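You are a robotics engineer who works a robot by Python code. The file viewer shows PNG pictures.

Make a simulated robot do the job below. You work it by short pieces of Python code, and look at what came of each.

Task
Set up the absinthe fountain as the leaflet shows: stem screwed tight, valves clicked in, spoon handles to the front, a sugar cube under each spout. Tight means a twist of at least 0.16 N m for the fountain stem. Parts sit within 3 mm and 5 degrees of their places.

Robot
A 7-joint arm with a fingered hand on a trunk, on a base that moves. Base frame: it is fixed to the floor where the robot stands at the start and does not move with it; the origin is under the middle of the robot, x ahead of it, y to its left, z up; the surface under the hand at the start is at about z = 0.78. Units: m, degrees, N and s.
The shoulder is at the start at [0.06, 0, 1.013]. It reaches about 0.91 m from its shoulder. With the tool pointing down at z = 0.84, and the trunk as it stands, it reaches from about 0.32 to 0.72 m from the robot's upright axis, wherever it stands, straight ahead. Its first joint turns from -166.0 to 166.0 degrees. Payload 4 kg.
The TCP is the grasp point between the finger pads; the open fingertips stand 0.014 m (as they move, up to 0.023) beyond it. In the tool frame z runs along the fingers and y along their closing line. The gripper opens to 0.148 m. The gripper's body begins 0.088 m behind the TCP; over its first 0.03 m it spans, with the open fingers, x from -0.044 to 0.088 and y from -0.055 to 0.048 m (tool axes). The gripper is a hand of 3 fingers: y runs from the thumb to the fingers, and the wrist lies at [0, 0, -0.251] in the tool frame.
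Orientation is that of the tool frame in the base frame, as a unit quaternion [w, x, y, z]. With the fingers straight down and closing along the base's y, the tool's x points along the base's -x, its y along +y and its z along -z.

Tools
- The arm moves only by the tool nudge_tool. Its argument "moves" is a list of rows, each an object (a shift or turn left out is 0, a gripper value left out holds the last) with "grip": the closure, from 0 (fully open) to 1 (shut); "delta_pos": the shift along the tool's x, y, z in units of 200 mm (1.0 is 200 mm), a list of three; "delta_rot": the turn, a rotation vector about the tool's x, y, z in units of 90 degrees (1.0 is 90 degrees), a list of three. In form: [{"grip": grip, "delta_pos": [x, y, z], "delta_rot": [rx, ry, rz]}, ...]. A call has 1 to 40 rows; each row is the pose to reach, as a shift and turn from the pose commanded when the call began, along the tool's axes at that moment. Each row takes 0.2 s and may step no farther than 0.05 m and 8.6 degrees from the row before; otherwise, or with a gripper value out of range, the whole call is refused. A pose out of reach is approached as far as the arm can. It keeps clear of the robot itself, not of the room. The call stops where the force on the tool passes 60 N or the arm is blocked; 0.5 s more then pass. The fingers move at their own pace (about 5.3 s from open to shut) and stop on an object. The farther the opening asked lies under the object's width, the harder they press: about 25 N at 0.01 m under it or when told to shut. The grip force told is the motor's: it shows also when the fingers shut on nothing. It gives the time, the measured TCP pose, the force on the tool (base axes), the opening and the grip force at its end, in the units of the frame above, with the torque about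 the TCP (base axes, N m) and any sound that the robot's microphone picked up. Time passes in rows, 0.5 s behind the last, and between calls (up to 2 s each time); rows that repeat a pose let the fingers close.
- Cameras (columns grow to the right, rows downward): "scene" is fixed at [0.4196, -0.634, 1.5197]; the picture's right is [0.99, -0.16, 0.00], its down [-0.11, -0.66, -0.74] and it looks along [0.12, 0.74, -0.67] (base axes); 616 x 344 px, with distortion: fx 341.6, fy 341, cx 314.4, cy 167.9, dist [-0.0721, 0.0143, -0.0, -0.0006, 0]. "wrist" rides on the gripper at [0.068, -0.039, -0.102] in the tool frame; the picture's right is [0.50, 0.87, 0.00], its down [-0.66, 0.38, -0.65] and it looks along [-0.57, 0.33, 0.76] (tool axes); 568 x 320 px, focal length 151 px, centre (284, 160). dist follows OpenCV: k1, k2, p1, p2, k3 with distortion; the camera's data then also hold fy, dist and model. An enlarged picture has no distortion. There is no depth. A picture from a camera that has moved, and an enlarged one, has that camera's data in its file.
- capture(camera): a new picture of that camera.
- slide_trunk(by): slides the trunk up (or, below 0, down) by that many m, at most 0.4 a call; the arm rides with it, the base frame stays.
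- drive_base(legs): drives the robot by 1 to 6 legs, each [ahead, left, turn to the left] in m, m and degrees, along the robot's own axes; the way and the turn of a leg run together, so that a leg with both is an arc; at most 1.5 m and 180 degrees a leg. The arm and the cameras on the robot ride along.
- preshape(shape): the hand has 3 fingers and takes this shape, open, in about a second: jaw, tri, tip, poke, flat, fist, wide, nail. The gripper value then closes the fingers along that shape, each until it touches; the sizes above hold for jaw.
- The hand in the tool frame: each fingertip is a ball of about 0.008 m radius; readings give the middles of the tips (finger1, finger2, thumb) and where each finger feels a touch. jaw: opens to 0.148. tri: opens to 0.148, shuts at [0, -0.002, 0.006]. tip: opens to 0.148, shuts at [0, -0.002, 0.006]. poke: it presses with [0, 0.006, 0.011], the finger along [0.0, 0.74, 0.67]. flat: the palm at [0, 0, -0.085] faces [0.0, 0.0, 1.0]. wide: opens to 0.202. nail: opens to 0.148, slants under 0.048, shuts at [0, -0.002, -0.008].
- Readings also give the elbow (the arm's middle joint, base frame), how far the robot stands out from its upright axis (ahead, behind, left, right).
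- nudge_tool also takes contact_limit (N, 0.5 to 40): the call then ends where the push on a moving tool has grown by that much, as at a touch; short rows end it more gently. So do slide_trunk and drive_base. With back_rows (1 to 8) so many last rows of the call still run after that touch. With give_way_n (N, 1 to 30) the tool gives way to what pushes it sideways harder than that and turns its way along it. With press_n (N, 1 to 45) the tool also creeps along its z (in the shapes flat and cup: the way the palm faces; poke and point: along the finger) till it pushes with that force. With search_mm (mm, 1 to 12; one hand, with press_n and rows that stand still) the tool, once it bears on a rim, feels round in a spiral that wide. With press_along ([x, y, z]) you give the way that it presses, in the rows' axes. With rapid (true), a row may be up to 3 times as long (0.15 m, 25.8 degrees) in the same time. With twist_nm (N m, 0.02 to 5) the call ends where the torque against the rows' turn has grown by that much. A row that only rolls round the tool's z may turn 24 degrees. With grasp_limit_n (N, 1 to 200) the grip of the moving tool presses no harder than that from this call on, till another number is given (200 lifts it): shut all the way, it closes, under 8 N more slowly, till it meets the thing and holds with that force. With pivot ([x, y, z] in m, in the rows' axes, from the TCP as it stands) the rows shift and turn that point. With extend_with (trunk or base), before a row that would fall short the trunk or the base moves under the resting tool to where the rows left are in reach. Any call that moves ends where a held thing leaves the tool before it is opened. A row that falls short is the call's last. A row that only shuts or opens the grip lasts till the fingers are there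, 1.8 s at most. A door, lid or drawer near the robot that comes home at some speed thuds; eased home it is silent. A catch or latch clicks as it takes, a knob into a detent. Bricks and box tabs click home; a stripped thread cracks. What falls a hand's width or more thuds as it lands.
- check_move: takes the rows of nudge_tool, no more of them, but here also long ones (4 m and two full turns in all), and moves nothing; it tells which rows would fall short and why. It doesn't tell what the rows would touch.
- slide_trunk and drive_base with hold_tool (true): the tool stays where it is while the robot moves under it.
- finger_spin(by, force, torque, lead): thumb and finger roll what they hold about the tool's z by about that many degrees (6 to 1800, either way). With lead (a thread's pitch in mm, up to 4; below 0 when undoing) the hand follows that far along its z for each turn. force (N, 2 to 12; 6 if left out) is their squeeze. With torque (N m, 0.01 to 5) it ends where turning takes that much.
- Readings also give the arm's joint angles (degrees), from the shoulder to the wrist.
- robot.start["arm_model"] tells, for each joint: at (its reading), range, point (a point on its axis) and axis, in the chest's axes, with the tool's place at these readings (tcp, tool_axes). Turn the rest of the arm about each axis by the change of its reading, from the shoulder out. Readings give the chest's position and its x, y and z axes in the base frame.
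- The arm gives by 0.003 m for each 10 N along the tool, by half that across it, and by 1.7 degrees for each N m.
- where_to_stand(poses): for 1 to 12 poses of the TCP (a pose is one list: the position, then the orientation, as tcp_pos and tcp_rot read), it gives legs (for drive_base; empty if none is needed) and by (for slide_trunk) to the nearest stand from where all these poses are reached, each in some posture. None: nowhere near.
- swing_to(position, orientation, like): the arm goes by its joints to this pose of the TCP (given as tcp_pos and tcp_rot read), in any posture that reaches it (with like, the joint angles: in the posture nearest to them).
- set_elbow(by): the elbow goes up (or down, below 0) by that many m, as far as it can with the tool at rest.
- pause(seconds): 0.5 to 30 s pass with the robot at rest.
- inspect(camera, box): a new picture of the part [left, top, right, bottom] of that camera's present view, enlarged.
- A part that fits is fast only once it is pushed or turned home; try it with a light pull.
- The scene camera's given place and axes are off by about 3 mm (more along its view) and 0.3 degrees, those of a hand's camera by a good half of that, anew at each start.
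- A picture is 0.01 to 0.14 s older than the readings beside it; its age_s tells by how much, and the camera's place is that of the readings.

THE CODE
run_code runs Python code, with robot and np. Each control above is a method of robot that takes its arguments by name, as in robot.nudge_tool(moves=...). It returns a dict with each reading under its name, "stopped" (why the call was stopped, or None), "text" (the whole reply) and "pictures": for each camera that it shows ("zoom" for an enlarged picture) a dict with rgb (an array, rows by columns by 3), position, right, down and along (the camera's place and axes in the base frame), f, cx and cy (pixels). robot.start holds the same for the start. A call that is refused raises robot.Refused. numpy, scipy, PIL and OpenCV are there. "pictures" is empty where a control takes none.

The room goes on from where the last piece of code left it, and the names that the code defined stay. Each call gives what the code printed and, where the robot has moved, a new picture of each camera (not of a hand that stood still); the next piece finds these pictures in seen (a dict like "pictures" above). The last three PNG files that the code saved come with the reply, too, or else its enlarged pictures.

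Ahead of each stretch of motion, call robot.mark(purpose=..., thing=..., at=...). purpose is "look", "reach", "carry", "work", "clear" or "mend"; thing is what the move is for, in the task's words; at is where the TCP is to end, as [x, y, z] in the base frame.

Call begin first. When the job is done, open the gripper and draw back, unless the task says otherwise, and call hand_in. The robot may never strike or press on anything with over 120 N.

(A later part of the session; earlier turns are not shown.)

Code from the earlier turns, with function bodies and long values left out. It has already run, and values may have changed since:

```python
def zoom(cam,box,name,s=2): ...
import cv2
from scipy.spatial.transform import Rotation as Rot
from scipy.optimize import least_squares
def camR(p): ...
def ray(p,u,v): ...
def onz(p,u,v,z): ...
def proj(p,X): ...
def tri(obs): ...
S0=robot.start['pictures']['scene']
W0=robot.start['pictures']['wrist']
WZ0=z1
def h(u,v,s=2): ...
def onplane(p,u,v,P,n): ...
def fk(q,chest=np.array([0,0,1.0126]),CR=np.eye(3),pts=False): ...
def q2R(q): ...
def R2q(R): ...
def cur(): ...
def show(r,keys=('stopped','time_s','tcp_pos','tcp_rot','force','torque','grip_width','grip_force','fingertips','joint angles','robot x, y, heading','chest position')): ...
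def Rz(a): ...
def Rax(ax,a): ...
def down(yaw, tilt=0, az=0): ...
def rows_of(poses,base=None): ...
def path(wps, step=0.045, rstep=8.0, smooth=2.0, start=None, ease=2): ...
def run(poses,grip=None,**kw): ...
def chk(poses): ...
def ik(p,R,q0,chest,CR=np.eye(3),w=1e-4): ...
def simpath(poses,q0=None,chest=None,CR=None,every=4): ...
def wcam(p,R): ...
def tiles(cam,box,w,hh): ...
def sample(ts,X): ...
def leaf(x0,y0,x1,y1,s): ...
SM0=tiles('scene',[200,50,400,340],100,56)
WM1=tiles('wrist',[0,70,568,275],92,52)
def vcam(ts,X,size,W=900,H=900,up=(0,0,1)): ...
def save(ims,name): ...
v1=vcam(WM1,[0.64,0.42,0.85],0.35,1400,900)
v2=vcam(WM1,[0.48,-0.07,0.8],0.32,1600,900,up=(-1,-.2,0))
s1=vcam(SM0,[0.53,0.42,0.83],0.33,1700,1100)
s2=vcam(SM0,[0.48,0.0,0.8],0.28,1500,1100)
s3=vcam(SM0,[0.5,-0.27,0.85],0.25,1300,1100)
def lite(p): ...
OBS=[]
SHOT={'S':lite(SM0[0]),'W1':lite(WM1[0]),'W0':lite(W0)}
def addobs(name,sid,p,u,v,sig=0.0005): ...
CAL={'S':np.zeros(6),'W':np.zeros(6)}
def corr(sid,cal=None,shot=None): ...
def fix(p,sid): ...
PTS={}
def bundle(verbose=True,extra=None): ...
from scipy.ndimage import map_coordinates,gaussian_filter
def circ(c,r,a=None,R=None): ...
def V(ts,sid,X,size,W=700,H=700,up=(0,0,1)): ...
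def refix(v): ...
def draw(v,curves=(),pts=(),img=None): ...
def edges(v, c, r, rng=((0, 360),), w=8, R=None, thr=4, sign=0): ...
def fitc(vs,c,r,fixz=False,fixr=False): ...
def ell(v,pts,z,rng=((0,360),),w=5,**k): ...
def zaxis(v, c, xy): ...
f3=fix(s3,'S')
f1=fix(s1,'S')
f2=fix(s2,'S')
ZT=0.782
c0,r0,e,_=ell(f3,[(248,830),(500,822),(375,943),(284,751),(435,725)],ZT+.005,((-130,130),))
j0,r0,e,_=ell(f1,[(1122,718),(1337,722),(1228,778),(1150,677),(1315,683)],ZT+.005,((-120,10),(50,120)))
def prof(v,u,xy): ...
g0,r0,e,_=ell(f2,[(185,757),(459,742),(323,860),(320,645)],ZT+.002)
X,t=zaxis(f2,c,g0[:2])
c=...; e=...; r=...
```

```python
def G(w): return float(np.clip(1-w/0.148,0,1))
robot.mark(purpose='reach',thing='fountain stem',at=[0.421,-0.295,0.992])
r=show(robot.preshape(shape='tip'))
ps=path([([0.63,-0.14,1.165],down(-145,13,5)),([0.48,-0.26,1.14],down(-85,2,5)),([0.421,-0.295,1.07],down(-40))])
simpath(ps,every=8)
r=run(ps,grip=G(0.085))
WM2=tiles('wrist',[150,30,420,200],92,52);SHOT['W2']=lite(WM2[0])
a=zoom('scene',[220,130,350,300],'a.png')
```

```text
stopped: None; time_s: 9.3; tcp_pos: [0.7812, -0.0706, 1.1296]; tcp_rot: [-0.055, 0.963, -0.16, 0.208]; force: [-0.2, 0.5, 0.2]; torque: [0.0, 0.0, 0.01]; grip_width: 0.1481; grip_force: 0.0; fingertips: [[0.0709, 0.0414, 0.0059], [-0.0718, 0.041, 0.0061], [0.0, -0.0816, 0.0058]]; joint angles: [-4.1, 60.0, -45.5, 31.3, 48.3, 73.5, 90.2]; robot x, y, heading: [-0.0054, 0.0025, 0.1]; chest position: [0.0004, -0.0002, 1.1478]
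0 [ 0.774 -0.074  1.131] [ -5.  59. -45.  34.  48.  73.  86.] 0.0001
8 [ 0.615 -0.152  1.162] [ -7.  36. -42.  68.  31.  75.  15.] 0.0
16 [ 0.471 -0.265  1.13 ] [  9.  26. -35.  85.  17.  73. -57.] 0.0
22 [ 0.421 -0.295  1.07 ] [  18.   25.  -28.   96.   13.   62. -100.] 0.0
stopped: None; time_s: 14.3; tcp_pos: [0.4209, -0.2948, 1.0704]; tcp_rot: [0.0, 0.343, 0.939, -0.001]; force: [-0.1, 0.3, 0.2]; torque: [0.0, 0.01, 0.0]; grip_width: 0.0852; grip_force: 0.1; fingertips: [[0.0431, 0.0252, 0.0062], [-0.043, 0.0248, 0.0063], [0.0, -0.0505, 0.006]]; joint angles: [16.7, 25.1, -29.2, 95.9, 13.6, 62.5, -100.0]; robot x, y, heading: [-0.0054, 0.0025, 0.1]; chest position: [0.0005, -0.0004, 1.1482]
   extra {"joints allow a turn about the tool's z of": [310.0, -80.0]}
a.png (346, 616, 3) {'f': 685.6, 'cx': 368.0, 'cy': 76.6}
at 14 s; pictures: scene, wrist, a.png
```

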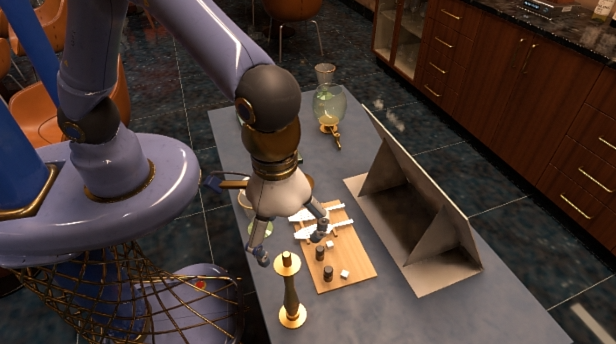

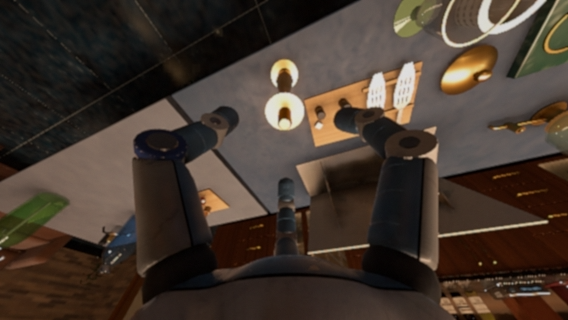

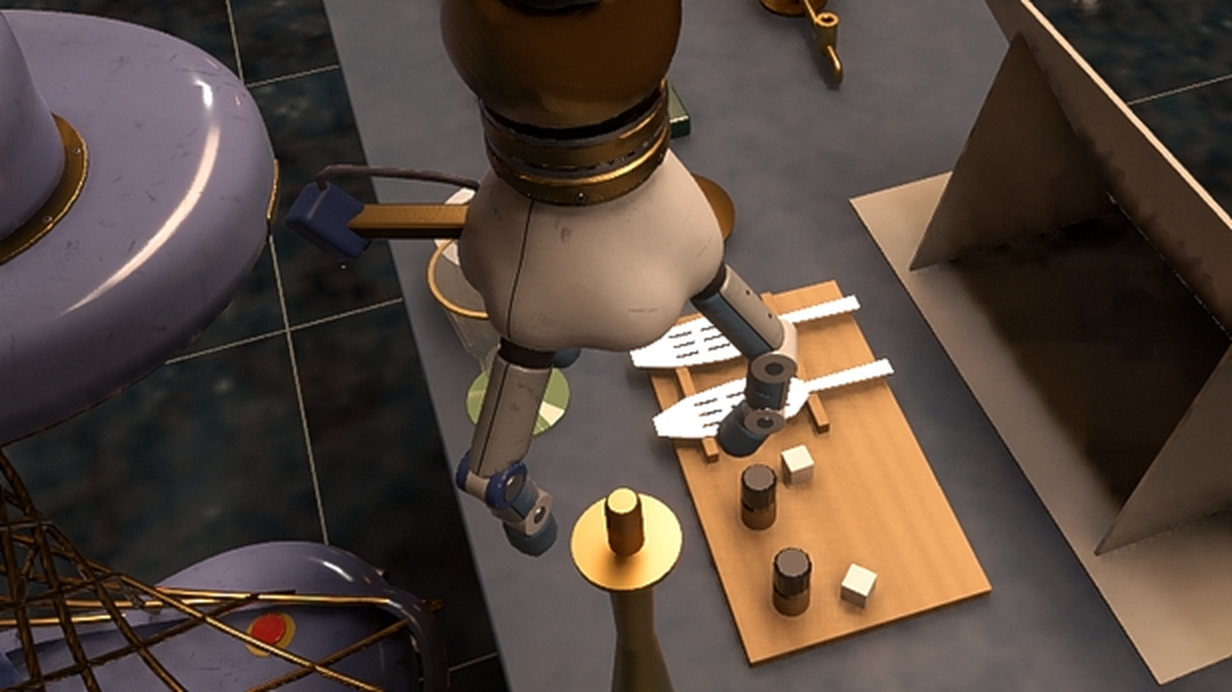

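```python
WM2+=tiles('wrist',[380,0,568,150],92,52)
def cobs(name,v,c,r,rng=((0,360),),w=14,sig=0.0008,add=True,**k):
    # fit a level circle of free radius at the given height; record the sight line to its centre
    c=np.array(c,float)
    for ww in (w,4):
        E=edges(v,c,r,rng,ww,**k);c,r,e=fitc([(v,E)],c,r,fixz=True)
    if add: u=proj(v,c)[0];OBS[:]=[o for o in OBS if not(o[0]==name and o[1]==v['sid'])];addobs(name,v['sid'],v['raw'],*u,sig)
    print(name,v['sid'],c,round(r,5),round(e,3),len(E));return c,r,E
va=V(WM2,'W2',[0.421,-0.295,0.96],0.14,700,900,up=(1,0,0))
c1,r1,E1=cobs('stemfl',va,[.421,-.295,.9906],.024,((-150,150),))
c2,r2,E2=cobs('stemtop',va,[.421,-.295,1.0207],.006,w=8)
c3,r3,E3=cobs('stemfoot',va,[.421,-.295,.787],.030,((60,140),(-140,-60)),w=8)
vb=V(WM2,'W2',[0.52,-0.12,0.8],0.25,1100,900)
save([draw(va,[circ([.421,-.295,.9906],.024)],np.r_[E1,E2,E3]),draw(vb,[np.array(list(PTS.values()))])],'a.png')
vc=V(WM2,'W2',[0.5,0.25,0.8],0.3,1400,900);save([vc],'b.png')
```

```text
stemfl W2 [ 0.423  -0.2945  0.9906] 0.02421 0.034 75
stemtop W2 [ 0.423  -0.2946  1.0207] 0.00609 0.023 90
stemfoot W2 [ 0.4226 -0.2942  0.787 ] 0.03021 0.034 40
at 14 s; pictures: a.png, b.png
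```

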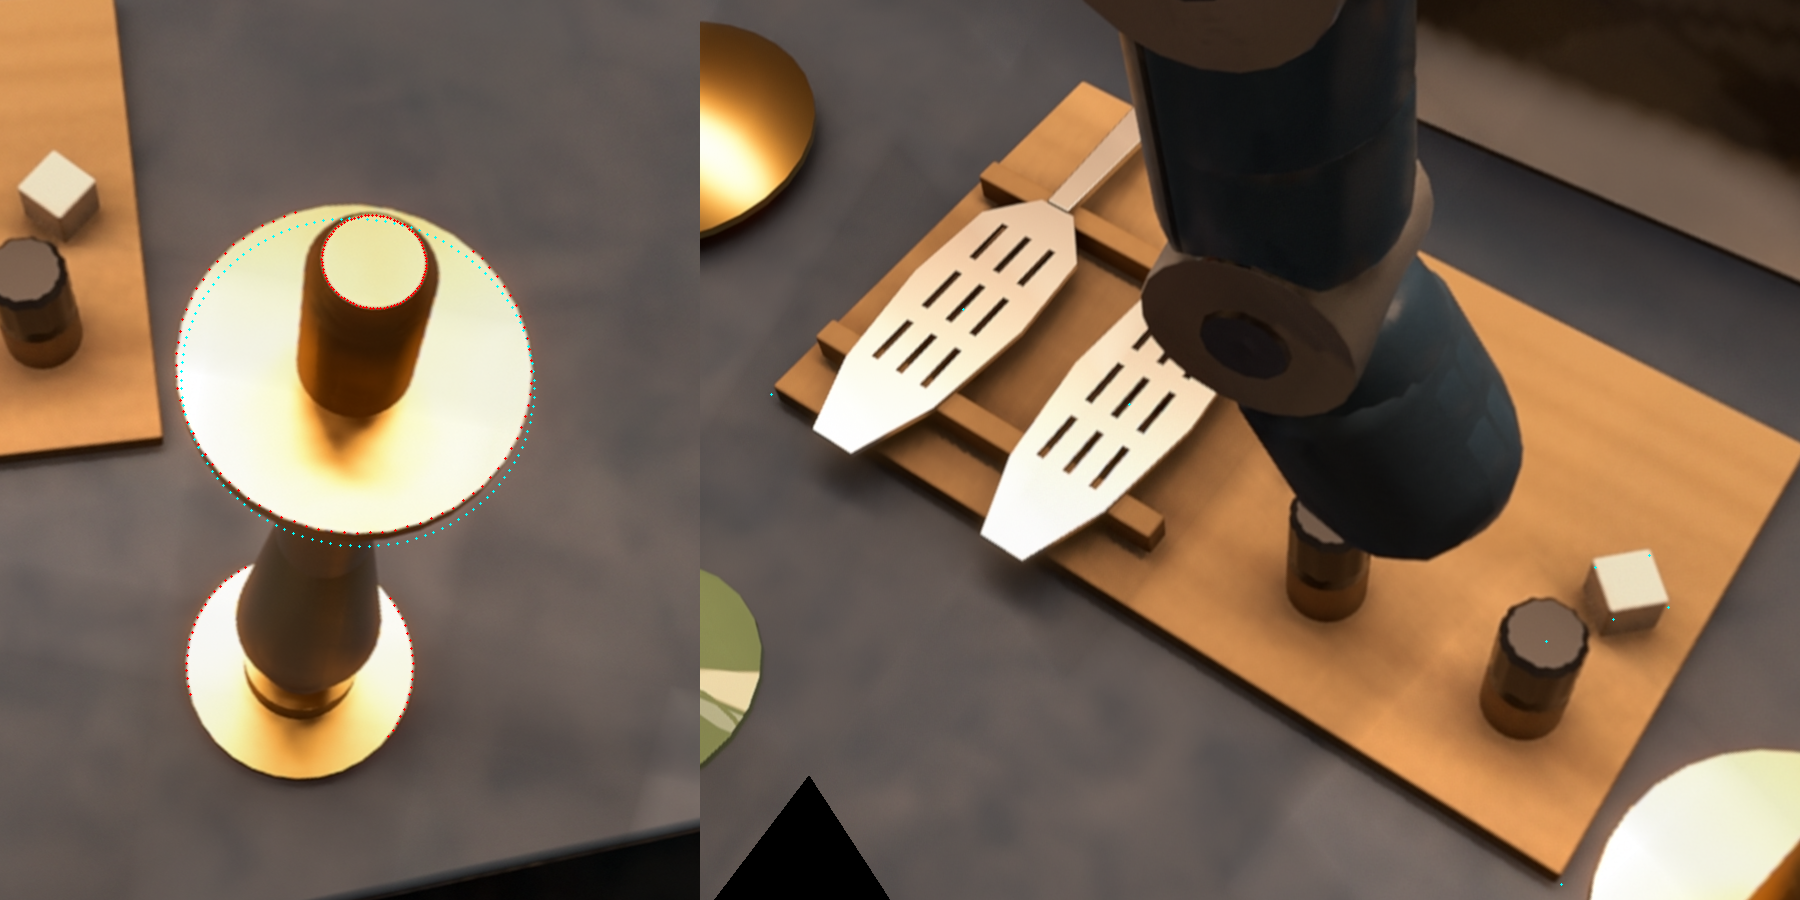

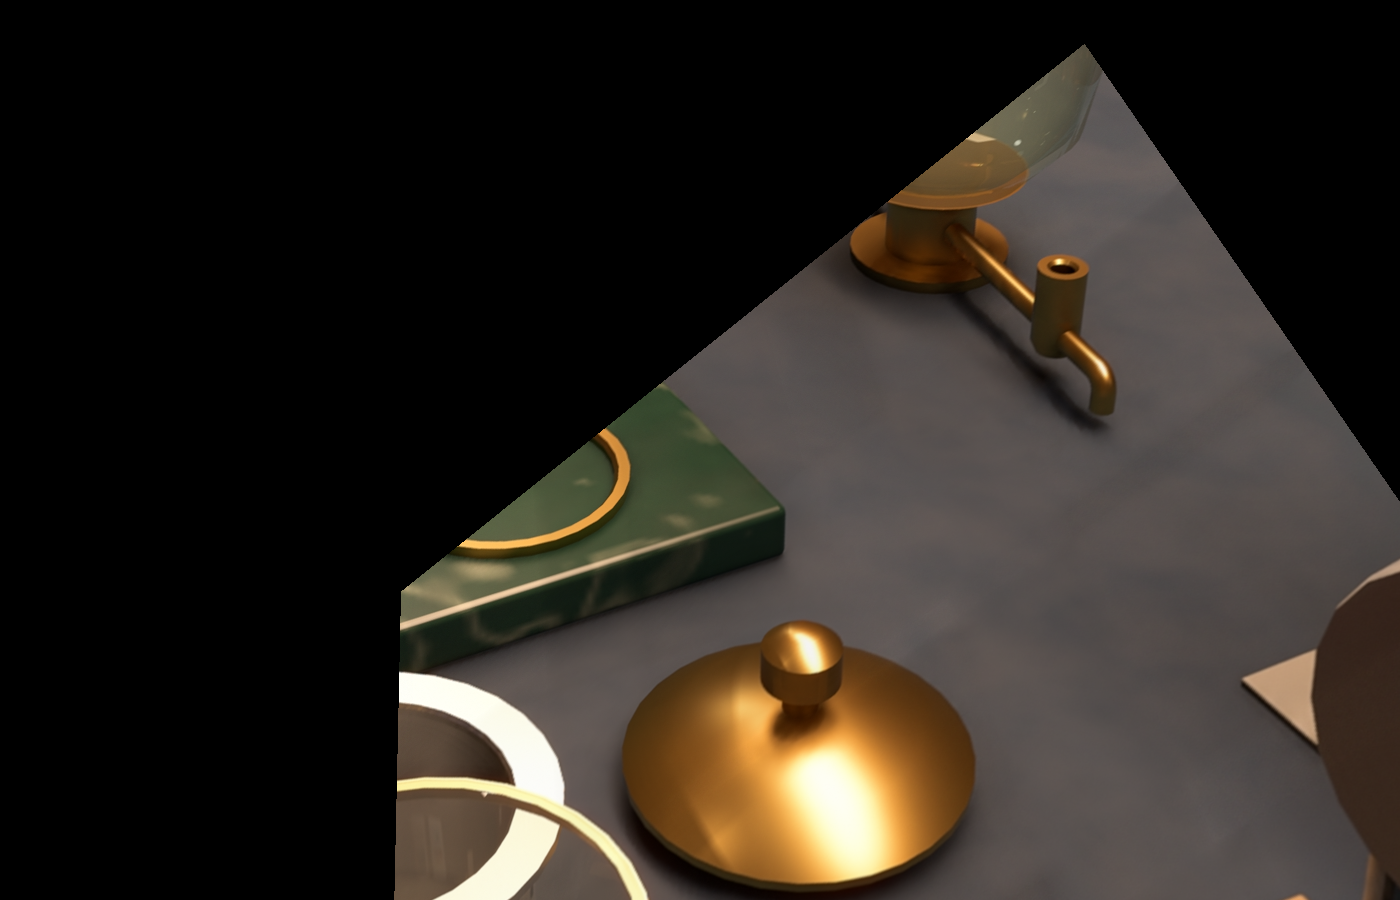

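```python
def wrap(raw,sid): q=fix(raw,sid);q['raw']=lite(raw);q['sid']=sid;return q
f3=wrap(s3,'S');f1=wrap(s1,'S');f2=wrap(s2,'S');w2=wrap(v2,'W1');w1=wrap(v1,'W1')
cobs('stemfl',f3,[.421,-.295,.9906],.024,w=5,sig=.0003);cobs('stemtop',f3,[.4211,-.295,1.0207],.006,w=5,sig=.0003);cobs('stemfoot',f3,[.4207,-.295,.787],.030,((-130,130),),w=5,sig=.0003)
def cobs2(name,v,pts,z,rng=((0,360),),sig=None,**k):
    c,r,e,E=ell(v,pts,z,rng,**k);return cobs(name,v,c,r,rng,w=4,sig=sig or(.0003 if v['sid']=='S' else .0007),**k)
cobs2('stemfoot',w2,[(170,212),(335,208),(250,266),(290,153)],.787,((-130,130),))
cobs2('ringF',f1,[(230,497),(490,487),(360,421),(360,561)],.806,((50,310),));cobs2('ringF',w1,[(161,312),(335,293),(260,256),(236,349)],.806,((50,310),))
cobs2('jarrim0',f1,[(1091,245),(1423,252),(1257,168),(1257,331)],.947);cobs2('jarrim0',w1,[(516,294),(791,290),(653,216),(653,368)],.947)
cobs2('g2foot',f1,[(1094,320),(1288,318),(1190,368),(1150,274)],.784,((-130,130),));cobs2('g2foot',w1,[(815,323),(952,327),(884,363),(860,287)],.784,((-130,130),))
cobs2('g1foot',f2,[(185,757),(459,742),(323,860),(320,645)],.784);cobs2('g1foot',w2,[(834,250),(1001,266),(925,322),(880,197)],.784,((-120,120),))
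for n,u in dict(spB=(964,303),spA=(1130,397),bd1=(1558,873),bd2=(775,385),c1b=(1650,549),c1c=(1668,600),c1d=(1612,611),c1a=(1593,558),valve1=(1544,633)).items(): addobs(n,'W2',vb['raw'],u[0]-700,u[1],.001)
addobs('bd4','W2',vb['raw'],1084-700,81,.001);addobs('bd4','S',s2,1197,480)
addobs('sockN0','W2',vc['raw'],1063,267,.0007);addobs('sockN0','S',s1,1332.5,799.5)
addobs('lf','W2',vc['raw'],1242,682,.0007);addobs('lf','S',s2,1251,258)
def extra(X):
    return [*(X['stemfl']-X['stemfoot'])[:2]/.0002,*(X['stemtop']-X['stemfoot'])[:2]/.0002,(X['bd1'][2]-X['bd2'][2])/.0004,(X['bd4'][2]-X['bd2'][2])/.0004,(X['sockN0'][2]-X['sockF0'][2])/.0003,(X['g1foot'][2]-X['g2foot'][2])/.0004,(X['stemfoot'][2]-X['g1foot'][2]-.003)/.001]
bundle(extra=extra)
```

```text
stemfl S [ 0.421  -0.2949  0.9906] 0.02406 0.043 85
stemtop S [ 0.4211 -0.295   1.0207] 0.00605 0.002 90
stemfoot S [ 0.4207 -0.295   0.787 ] 0.03005 0.011 65
stemfoot W1 [ 0.4173 -0.2975  0.787 ] 0.03032 0.002 65
ringF S [0.3753 0.5086 0.806 ] 0.04094 0.076 65
ringF W1 [0.3779 0.5106 0.806 ] 0.0411 0.015 65
jarrim0 S [0.6335 0.3823 0.947 ] 0.04594 0.121 81
jarrim0 W1 [0.636  0.3832 0.947 ] 0.04613 0.13 86
g2foot S [0.6631 0.6235 0.784 ] 0.0339 0.095 64
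g2foot W1 [0.6668 0.624  0.784 ] 0.03397 0.006 65
g1foot S [ 0.3623 -0.0416  0.784 ] 0.03389 0.073 90
g1foot W1 [ 0.3608 -0.0418  0.784 ] 0.03418 0.099 60
S [-3.3  0.9  0.5] [-0.06  0.2  -0.03]
W [-2.3  0.6  0.8] [ 0.12  0.09 -0.12]
W0 [0.2 0.1 0.3] [ 0.01 -0.02 -0.  ]
W1 [ 0.1 -0.  -0.4] [ 0.01 -0.03  0.02]
W2 [-0.3 -0.1  0. ] [ 0.   -0.   -0.01]
bd1 [ 0.4842 -0.2562  0.7897] [0.6 0.5 2.3] [0.8, 0.7, 0.3, 1.0]
bd2 [0.4463 0.     0.7897] [0.7 0.9 2.3] [0.6, 0.7, 2.7, 0.4]
bd3 [ 0.6315 -0.2353  0.7918] [1.  1.1 2.8] [0.3, 0.1]
bd4 [0.5941 0.0218 0.7897] [0.8 1.  2.3] [0.3, 0.3]
c1a [ 0.5524 -0.2137  0.805 ] [0.6 0.5 2.2] [0.7, 0.5, 0.4]
c1b [ 0.565  -0.2225  0.8045] [0.6 0.5 2.2] [1.0, 0.6, 1.0]
c1c [ 0.5556 -0.2349  0.8049] [0.6 0.5 2.2] [1.0, 1.0, 0.4]
c1d [ 0.5428 -0.2264  0.8057] [0.6 0.5 2.2] [0.1, 0.1, 0.1]
g1foot [ 0.3635 -0.0425  0.7856] [0.8 0.8 2.3] [0.3, 0.4]
g2foot [0.665  0.6208 0.7855] [1.6 2.8 2.4] [0.6, 0.8]
jarrim0 [0.6351 0.3824 0.9469] [1.1 2.1 2. ] [0.0, 0.0]
lab1 [0.4386 0.439  0.8034] [1.4 2.6 2.6] [0.3, 0.3]
lab2 [0.4624 0.4446 0.8027] [1.3 2.6 2.6] [0.1, 0.2]
lf [0.6253 0.1085 0.783 ] [1.3 2.1 2.9] [0.8, 1.1]
ringF [0.3773 0.5088 0.8057] [1.4 2.6 2.5] [0.0, 0.0]
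sockF0 [0.6265 0.4827 0.827 ] [1.4 2.7 2.4] [0.2, 0.2]
sockN0 [0.644  0.284  0.8269] [1.3 2.3 2.4] [0.5, 0.7]
spA [ 0.5082 -0.0864  0.8023] [0.6 0.6 2.2] [0.4, 0.2, 0.3]
spB [ 0.4992 -0.0268  0.8023] [0.6 0.8 2.3] [0.8, 0.2, 0.7]
stemfl [ 0.4215 -0.2958  0.9927] [0.6 0.6 1.8] [0.4, 0.3]
stemfoot [ 0.4215 -0.2958  0.7897] [0.6 0.6 2.3] [0.4, 0.4, 0.8]
stemtop [ 0.4215 -0.2958  1.0226] [0.6 0.6 1.7] [0.4, 0.2, 0.1]
stud [0.4046 0.3764 0.8196] [1.3 2.3 2.5] [0.1, 0.1]
valve1 [ 0.5143 -0.2216  0.8297] [0.6 0.5 2.2] [0.4, 0.2, 0.3]
at 14 s; pictures: none, as the robot has not moved
```

```python
pg=np.array([0.4215,-0.2958,0.9957]);Rg=down(-40)
ps=path([(pg,Rg)],step=0.02);ps[0][2]=G(0.062)
ps+=[[pg,Rg,G(0.062)],[pg,Rg,1.0],[pg,Rg,1.0],[pg,Rg,1.0]]
r=run(ps,grasp_limit_n=22)
a=zoom('scene',[240,225,340,295],'a.png')
b=zoom('wrist',[200,60,370,210],'b.png')
```

```text
stopped: None; time_s: 18.2; tcp_pos: [0.4213, -0.2957, 0.9952]; tcp_rot: [0.0, 0.342, 0.94, 0.0]; force: [-0.3, -0.4, -0.6]; torque: [0.01, 0.0, 0.0]; grip_width: 0.0426; grip_force: 21.8; fingertips: [[0.0254, 0.014, 0.0048], [-0.0249, 0.0144, 0.0066], [0.0007, -0.0254, 0.0048]]; joint angles: [17.9, 31.3, -28.0, 101.1, 18.1, 51.9, -103.6]; robot x, y, heading: [-0.0054, 0.0025, 0.1]; chest position: [0.0004, -0.0004, 1.1477]
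   extra {'mean force': [0.12, -0.2, 0.13], 'touch': [[0.0202, 0.0123, 0.0047], [-0.0224, 0.0122, 0.0058], [-0.0001, -0.0219, 0.0047]], "joints allow a turn about the tool's z of": [310.0, -130.0]}
a.png (346, 616, 3) {'f': 1653.1, 'cx': 427.6, 'cy': -277.7}
b.png (320, 568, 3) {'f': 322.9, 'cx': 281.9, 'cy': 213.3}
at 18 s; pictures: scene, wrist, a.png, b.png
```

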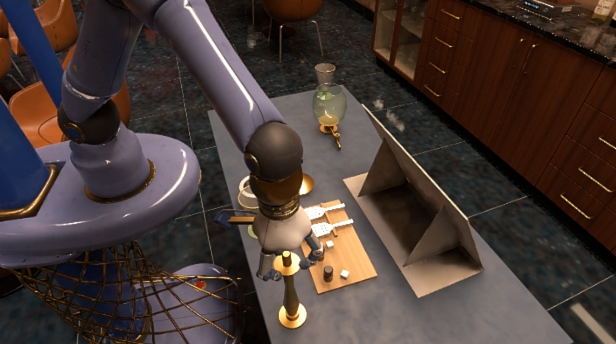

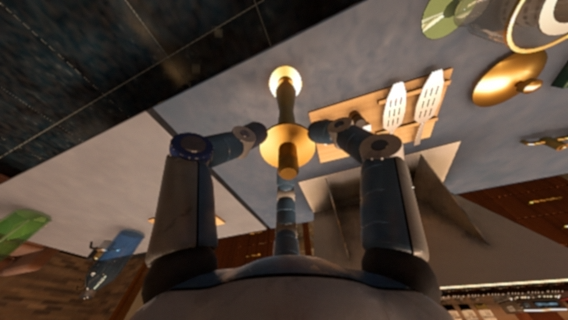

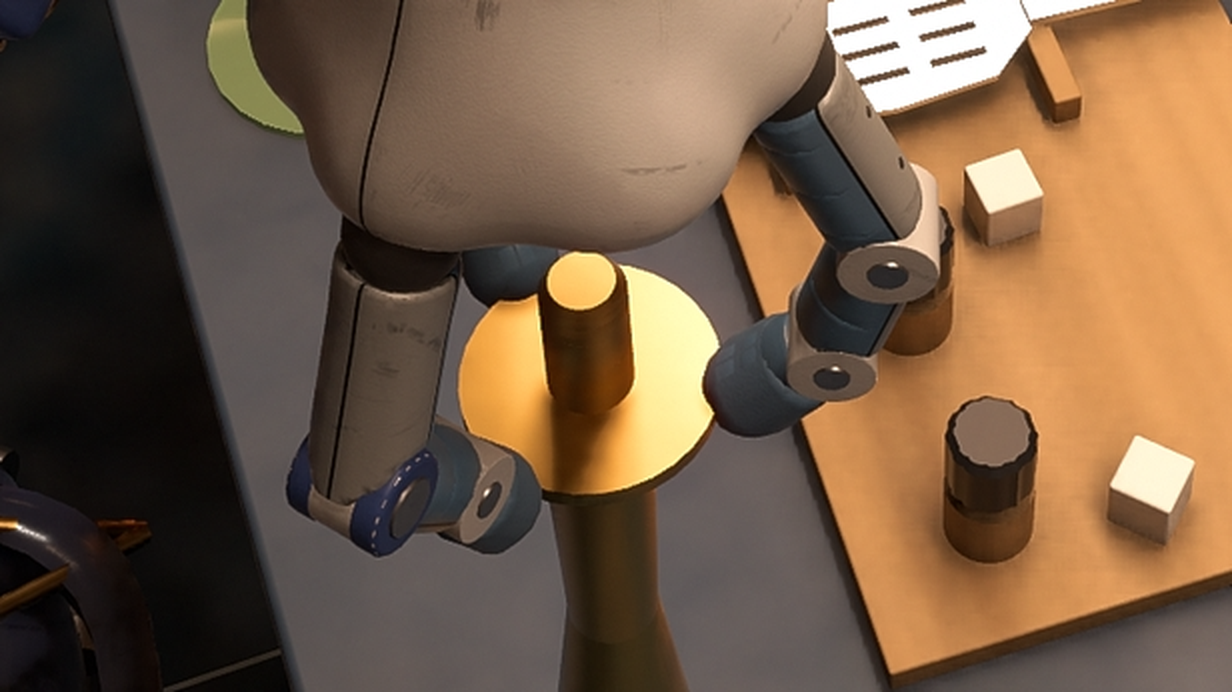

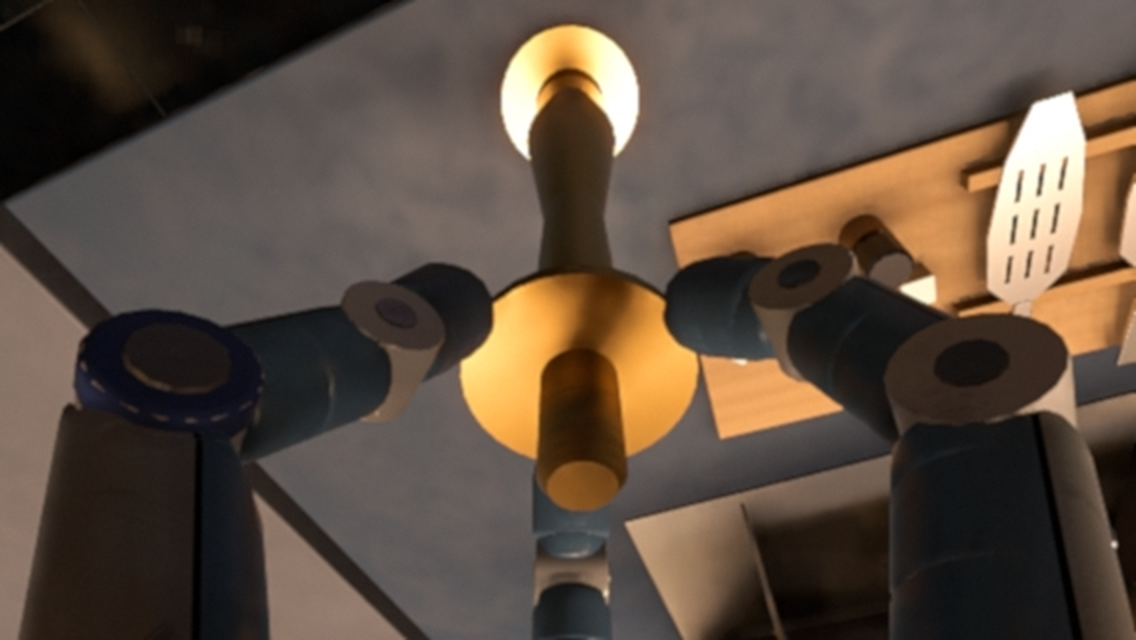

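```python
WM3=tiles('wrist',[238,55,330,190],92,52);SHOT['W3']=lite(WM3[0])
robot.mark(purpose='carry',thing='fountain stem',at=[0.405,0.376,1.03])
p0,R0=cur()
ps=path([(p0+[0,0,0.03],R0)],step=0.012)
ps+=path([([0.43,-0.27,1.12],down(-30)),([0.47,-0.1,1.15],down(10)),([0.45,0.12,1.14],down(55)),([0.39,0.32,1.082],down(100))],step=0.035,rstep=6.5,start=(ps[-1][0],ps[-1][1]),smooth=4)
simpath(ps,every=8)
r=run(ps)
WM4=tiles('wrist',[170,10,400,190],92,52);SHOT['W4']=lite(WM4[0])
SM4=tiles('scene',[215,30,315,170],100,56)
va=V(WM4,'W4',[0.40,0.34,0.85],0.33,1000,1000,up=(0,1,0));vb=V(SM4,'S',[0.39,0.33,0.95],0.35,600,1000)
save([va,vb],'a.png')
```

```text
0 [ 0.421 -0.296  0.999] [  18.   31.  -28.  101.   18.   52. -104.] 0.0
8 [ 0.432 -0.261  1.114] [  13.   20.  -28.   94.   10.   68. -105.] 0.0
16 [ 0.464 -0.038  1.147] [  -6.    9.  -12.  101.    2.   70. -120.] 0.0
24 [0.424 0.205 1.115] [ -24.   13.    6.  102.   -1.   65. -133.] 0.0
29 [0.39  0.32  1.082] [ -34.   22.   14.   96.   -6.   63. -141.] 0.0
stopped: stopped in row 28: the held thing left the tool; the commanded pose is now the measured one; time_s: 24.3; tcp_pos: [0.3986, 0.2882, 1.0938]; tcp_rot: [-0.001, 0.719, -0.695, 0.001]; force: [-0.2, 0.6, 0.0]; torque: [-0.01, -0.03, 0.04]; grip_width: 0.0058; grip_force: 0.1; fingertips: [[0.0134, 0.0071, 0.0062], [-0.0141, 0.0085, 0.0059], [-0.0005, -0.0111, 0.0057]]; joint angles: [-31.1, 18.3, 11.6, 98.8, -4.3, 63.2, -137.9]; robot x, y, heading: [-0.0054, 0.0025, 0.1]; chest position: [0.0003, -0.0008, 1.1478]
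   extra {"joints allow a turn about the tool's z of": [360.0, -40.0], 'heard': 'thud', 'stopped in row 28': 'the held thing left the tool; the commanded pose is now the measured one'}
at 25 s; pictures: scene, wrist, a.png
```

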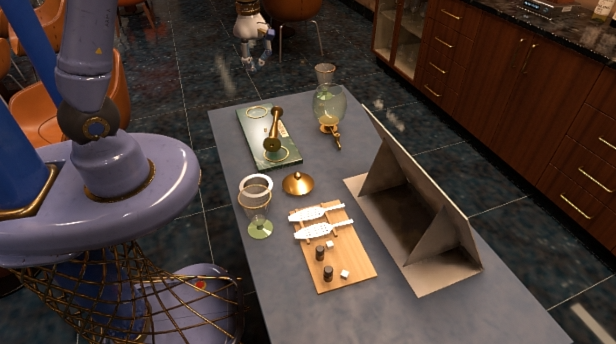

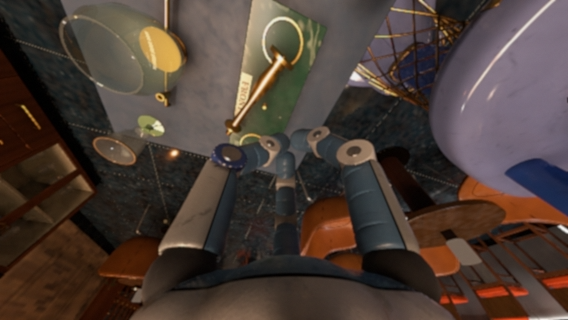

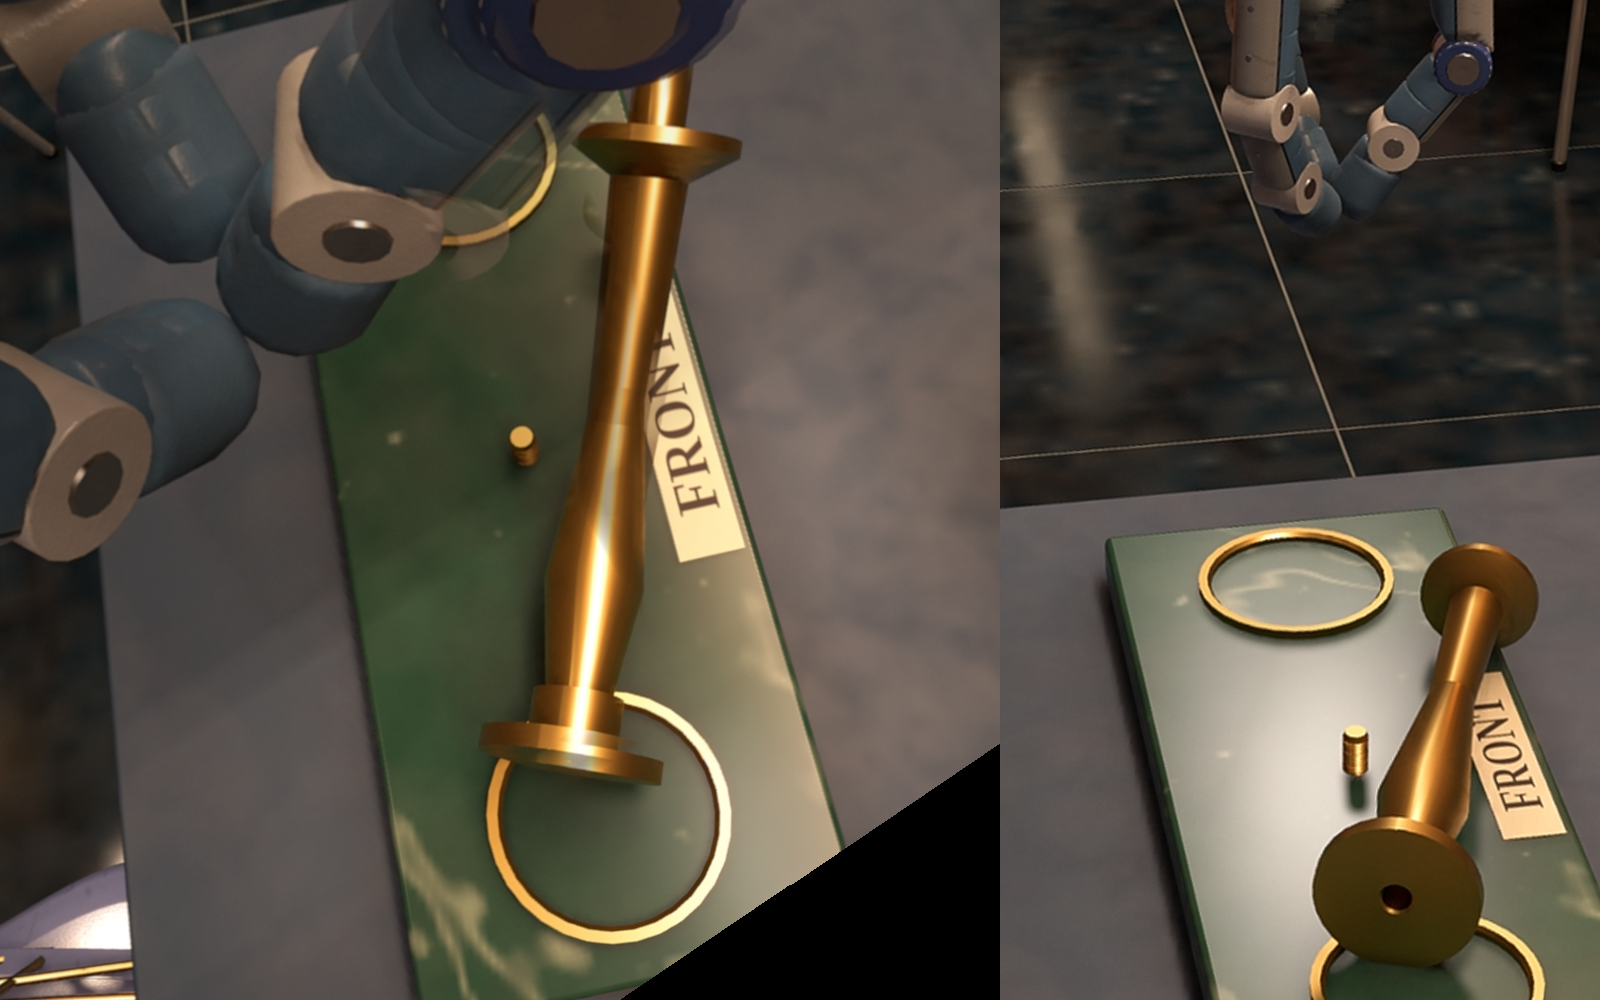

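```python
r=robot.capture(camera='scene');print(r['text'])
WM5=tiles('wrist',[50,0,350,190],92,52);SHOT['W5']=lite(WM5[0])
SM5=tiles('scene',[215,30,315,170],100,56)
va=V(WM5,'W5',[0.42,0.35,0.81],0.4,900,1100,up=(0,1,0));vb=V(SM5,'S',[0.42,0.35,0.81],0.29,900,1100)
cs=[circ(PTS['ringF'],.041),circ(PTS['stud'],.004),circ(2*PTS['stud']*[1,1,0]-PTS['ringF']*[1,1,-1],.041)]
save([draw(va,cs),draw(vb,cs)],'a.png')
vc=V(WM5,'W5',[0.64,0.42,0.85],0.33,1400,1000);save([vc],'b.png')
```

```text
taken
at 25 s; pictures: a.png, b.png
```

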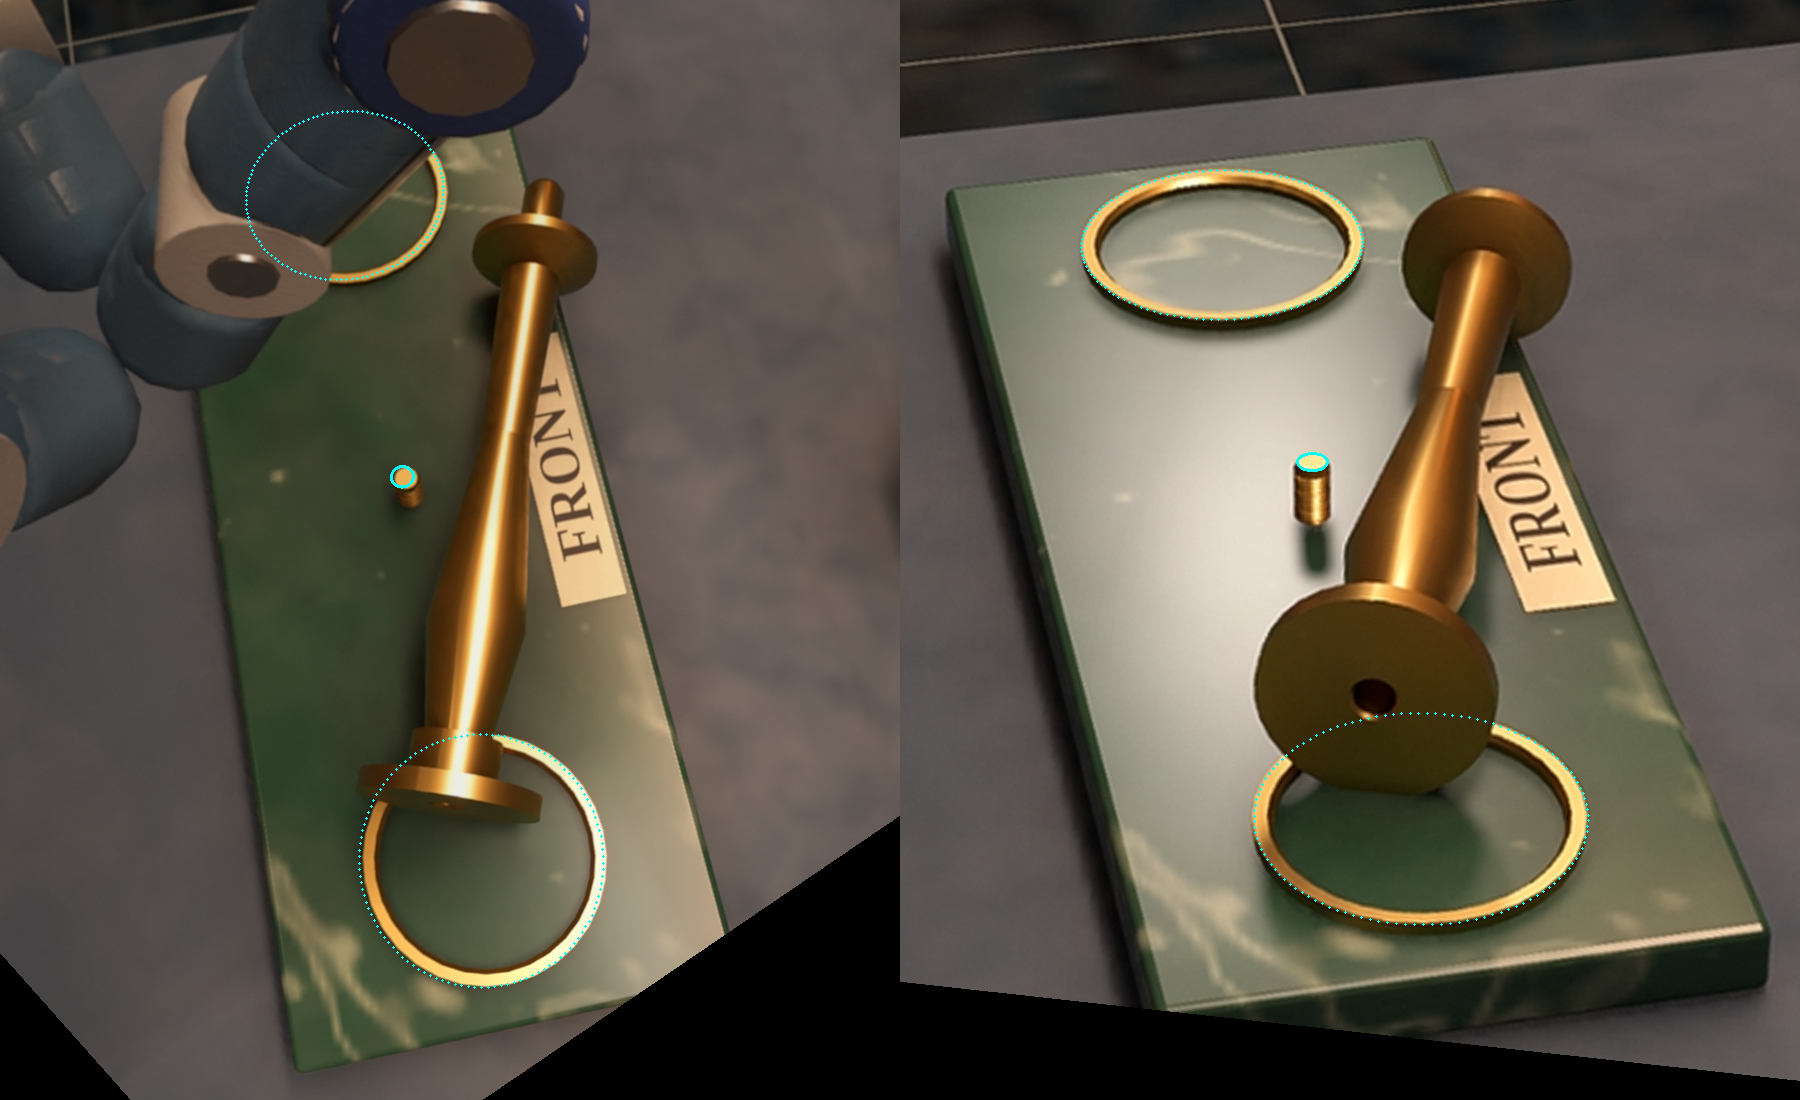

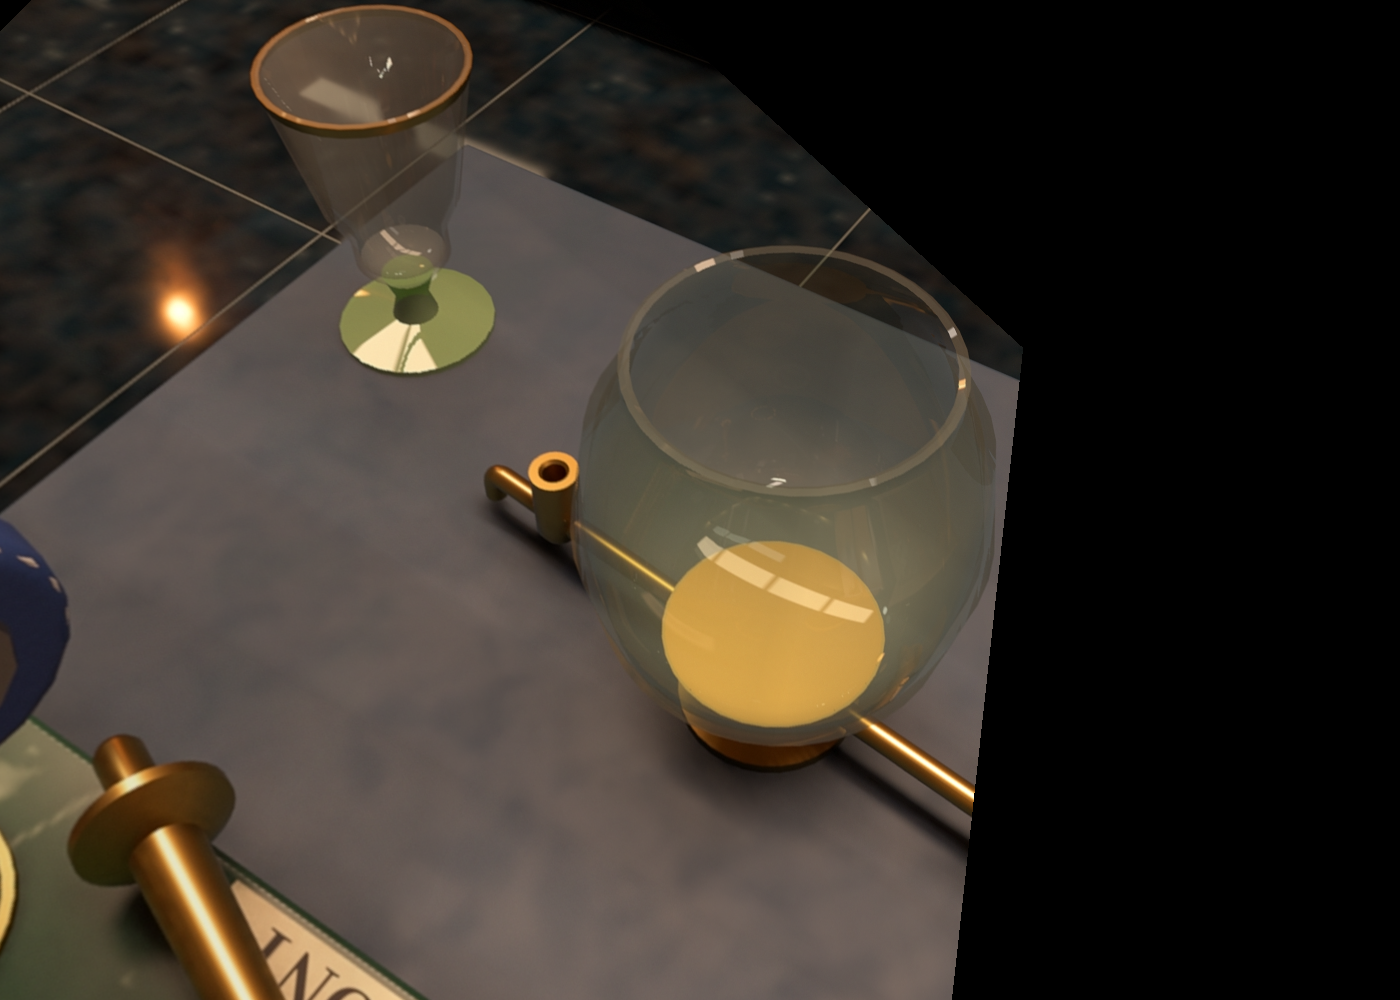

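```python
cobs('stud',va,PTS['stud'],.0037,w=6,sig=.0007)
cobs('stud',vb,PTS['stud'],.0037,w=5,sig=.0003)
rn=2*PTS['stud']*[1,1,0]-PTS['ringF']*[1,1,-1]
cobs('ringN',va,rn,.041,((0,360),),w=6,sig=.0007);cobs2('ringN',refix(f1),[(417,1012),(727,997),(572,907),(480,1094)],.806,((50,310),))
addobs('lab3','W5',va['raw'],561,607,.0008);addobs('lab3','S',vb['raw'],1526-900,612,.0003)
addobs('lab4','W5',va['raw'],626,594,.0008);addobs('lab4','S',vb['raw'],1616-900,601,.0003)
addobs('lab2','W5',va['raw'],558,333,.001)
addobs('sockF0','W5',vc['raw'],553.5,471,.0007)
cobs2('jarrim0',vc,[(618,365),(971,375),(795,245),(795,496)],.947)
cobs2('jarfloor0',vc,[(662,632),(885,637),(774,541),(774,727)],.822);cobs2('jarfloor0',refix(f1),[(1110,612),(1361,620),(1236,549),(1236,689)],.822,((80,280),))
cobs2('g2foot',vc,[(340,327),(495,312),(412,373),(445,268)],.785,((-130,130),))
addobs('hole','S',vb['raw'],1374-900,699,.0005);addobs('hole','W5',va['raw'],443,804,.002)
bundle(extra=extra)
va=refix(va);vb=refix(vb)
# axis of the lying stem from its silhouettes
def plane(v,u1,u2): o,d1=ray(v,*u1);_,d2=ray(v,*u2);n=np.cross(d1,d2);return o,n/np.linalg.norm(n)
print('flange',tri([(va,535,250),(vb,1487-900,263)]))
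print('waist',tri([(va,507,434),(vb,1454-900,402)]))
```

```text
stud W5 [0.4059 0.3759 0.8196] 0.00405 0.021 90
stud S [0.4044 0.3768 0.8196] 0.00406 0.088 90
ringN W5 [0.433  0.2442 0.8057] 0.04082 0.074 82
ringN S [0.4315 0.2442 0.806 ] 0.04096 0.063 65
jarrim0 W5 [0.6348 0.3817 0.947 ] 0.04555 0.066 85
jarfloor0 W5 [0.6354 0.3821 0.822 ] 0.03675 0.069 90
jarfloor0 S [0.635  0.3819 0.822 ] 0.03694 0.011 49
g2foot W5 [0.6649 0.6207 0.785 ] 0.03369 0.103 65
S [-3.   1.7 -0.6] [-0.05  0.19 -0.03]
W [-1.9  0.9  1.1] [ 0.13  0.05 -0.09]
W0 [0.3 0.1 0.3] [ 0.01 -0.02 -0.  ]
W1 [ 0.2 -0.  -0.6] [ 0.   -0.04  0.02]
W2 [-0.3 -0.1 -0.1] [ 0.   -0.   -0.01]
W5 [-0.1 -0.   0.3] [ 0.01  0.   -0.01]
bd1 [ 0.4845 -0.256   0.7899] [0.5 0.4 1.9] [0.8, 0.6, 0.5, 0.9]
bd2 [ 0.4467 -0.0001  0.7899] [0.5 0.6 1.9] [0.5, 0.6, 2.6, 0.4]
bd3 [ 0.6316 -0.2351  0.7921] [1.  1.  2.6] [0.2, 0.1]
bd4 [0.5944 0.0216 0.7899] [0.7 0.8 2. ] [0.2, 0.2]
c1a [ 0.5527 -0.2136  0.8053] [0.6 0.4 1.9] [0.7, 0.5, 0.4]
c1b [ 0.5653 -0.2223  0.8048] [0.6 0.4 1.9] [1.0, 0.6, 1.1]
c1c [ 0.5558 -0.2347  0.8052] [0.6 0.4 1.9] [1.0, 0.9, 0.4]
c1d [ 0.5431 -0.2262  0.8059] [0.6 0.4 1.9] [0.1, 0.1, 0.0]
g1foot [ 0.364  -0.0424  0.7856] [0.5 0.5 2. ] [0.3, 0.6]
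g2foot [0.6652 0.6208 0.7853] [0.8 1.3 2. ] [0.4, 1.0, 0.8]
hole [0.4207 0.2591 0.83  ] [0.6 0.9 2. ] [0.7, 0.9]
jarfloor0 [0.6355 0.3826 0.8212] [0.7 0.9 1.9] [0.0, 0.1]
jarrim0 [0.6352 0.3823 0.9465] [0.6 0.7 1.7] [0.7, 0.3, 0.4]
lab1 [0.4391 0.4384 0.8035] [0.8 1.8 2.3] [0.2, 0.3]
lab2 [0.4631 0.4432 0.8032] [0.6 1.1 2.1] [0.4, 0.5, 0.3]
lab3 [0.4611 0.3317 0.8024] [0.5 0.7 1.9] [0.0, 0.0]
lab4 [0.4848 0.3363 0.8024] [0.5 0.8 1.9] [0.1, 0.1]
lf [0.6254 0.1078 0.7836] [1.1 2.  2.7] [0.8, 1.1]
ringF [0.3779 0.5082 0.8057] [0.7 1.6 2.1] [0.1, 0.2]
ringN [0.4323 0.2444 0.8055] [0.5 0.6 1.8] [0.6, 0.8]
sockF0 [0.6268 0.4817 0.8273] [0.7 1.  1.9] [0.1, 0.2, 0.0]
sockN0 [0.6442 0.2832 0.8273] [0.8 1.5 2. ] [0.5, 0.6]
spA [ 0.5085 -0.0864  0.8026] [0.5 0.5 1.9] [0.3, 0.2, 0.3]
spB [ 0.4996 -0.0269  0.8026] [0.5 0.6 1.9] [0.7, 0.3, 0.6]
stemfl [ 0.422  -0.2955  0.9926] [0.5 0.4 1.6] [0.4, 0.3]
stemfoot [ 0.4219 -0.2955  0.7898] [0.5 0.4 2. ] [0.4, 0.2, 0.9]
stemtop [ 0.422  -0.2955  1.0224] [0.5 0.4 1.6] [0.5, 0.3, 0.1]
stud [0.4052 0.3762 0.8197] [0.5 0.8 1.9] [0.3, 0.6, 0.6]
valve1 [ 0.5146 -0.2214  0.83  ] [0.5 0.4 1.9] [0.4, 0.2, 0.3]
flange (array([0.4541, 0.4673, 0.8242]), [0.1, 0.1])
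waist (array([0.4427, 0.3878, 0.8307]), [0.4, 0.4])
at 25 s; pictures: none, as the robot has not moved
```

```python
STEM=[(0,.030),(.006,.030),(.006,.015),(.02,.015),(.02,.012),(.06,.017),(.128,.010),(.2,.012),(.206,.024),(.21,.024),(.21,.008),(.24,.006)]
def axR(a):
    a=np.array(a,float)/np.linalg.norm(a);v=np.cross([0,0,1],a);s=np.linalg.norm(v)
    return np.eye(3) if s<1e-9 else Rot.from_rotvec(v/s*np.arctan2(s,a[2])).as_matrix()
def lathe(prof,o,a=(0,0,1)):
    R=axR(a);return [circ(np.array(o)+R[:,2]*z,r,np.arange(0,360,5),R) for z,r in prof]
so=np.array([0.4207,0.2594,0.829]);sa=np.array([0.4541,0.4665,0.8248])-so;sa/=np.linalg.norm(sa)
save([draw(va,lathe(STEM,so,sa)),draw(vb,lathe(STEM,so,sa))],'a.png')
xg=sa;yg=np.cross([0,0,-1],xg);yg/=np.linalg.norm(yg);Rg=np.c_[xg,yg,np.cross(xg,yg)]
SG=0.125
pg=so+SG*sa+Rg@[0,0.005,-0.005];print(pg,Rg, 'stud in tool',Rg.T@(PTS['stud']-pg))
ps=path([([0.43,0.35,1.03],down(-5)),(pg+[0,0,0.09],Rg)]);q=simpath(ps,every=8)
q=simpath([[pg,Rg]],q)
def Rside(az,x=(0,0,1)):
    z=np.array([np.cos(np.radians(az)),np.sin(np.radians(az)),0]);x=np.array(x,float);return np.c_[x,np.cross(z,x),z]
for pe,az in (([0.378,0.508,0.95],100),([0.52,0.50,0.93],95)):
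    ps2=path([(pg+[0,0,0.06],Rg),(np.array(pe)+[0,0,.04],Rside(az)),(pe,Rside(az))],start=(pg,Rg));simpath(ps2,q)
```

```text
[0.4456 0.3821 0.8315] [[ 0.1592  0.9872 -0.0032]
 [ 0.987  -0.1592 -0.0198]
 [-0.02    0.     -0.9998]] stud in tool [-0.012  -0.0388  0.012 ]
0 [0.399 0.29  1.092] [ -32.   19.   11.   98.   -4.   63. -135.] 0.0
8 [0.419 0.329 1.052] [-43.  27.  -0.  92.  -0.  61. -76.] 0.0
16 [0.435 0.36  0.995] [-53.  38. -13.  87.   9.  57. -17.] 0.0
24 [0.445 0.381 0.925] [-61.  50. -26.  82.  23.  54.  36.] 0.0
25 [0.446 0.382 0.921] [-61.  50. -26.  81.  24.  54.  39.] 0.0
0 [0.446 0.382 0.831] [-59.  60. -23.  80.  27.  46.  37.] 0.0
0 [0.446 0.382 0.846] [-60.  58. -23.  81.  26.  47.  37.] 0.0
4 [0.43  0.41  0.914] [-48.  43.  -9.  96.  39.  35.  16.] 0.0001
8 [0.407 0.453 0.947] [-15.  46.  26. 107.  80.  27. -43.] 0.0003
12 [0.384 0.496 0.981] [ -7.  63.  35. 105.  96.  48. -78.] 0.0
15 [0.378 0.508 0.95 ] [ -8.  74.  35.  98.  93.  56. -83.] 0.0
0 [0.446 0.382 0.846] [-60.  58. -23.  81.  26.  47.  37.] 0.0
4 [0.462 0.409 0.909] [-46.  47. -10.  90.  39.  37.  16.] 0.0001
8 [0.488 0.449 0.936] [-15.  53.  22.  94.  68.  30. -32.] 0.0002
12 [0.513 0.489 0.963] [ -5.  73.  36.  81.  79.  47. -58.] 0.0
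15 [0.52 0.5  0.93] [ -7.  85.  36.  69.  77.  56. -61.] 0.0
at 25 s; pictures: a.png
```

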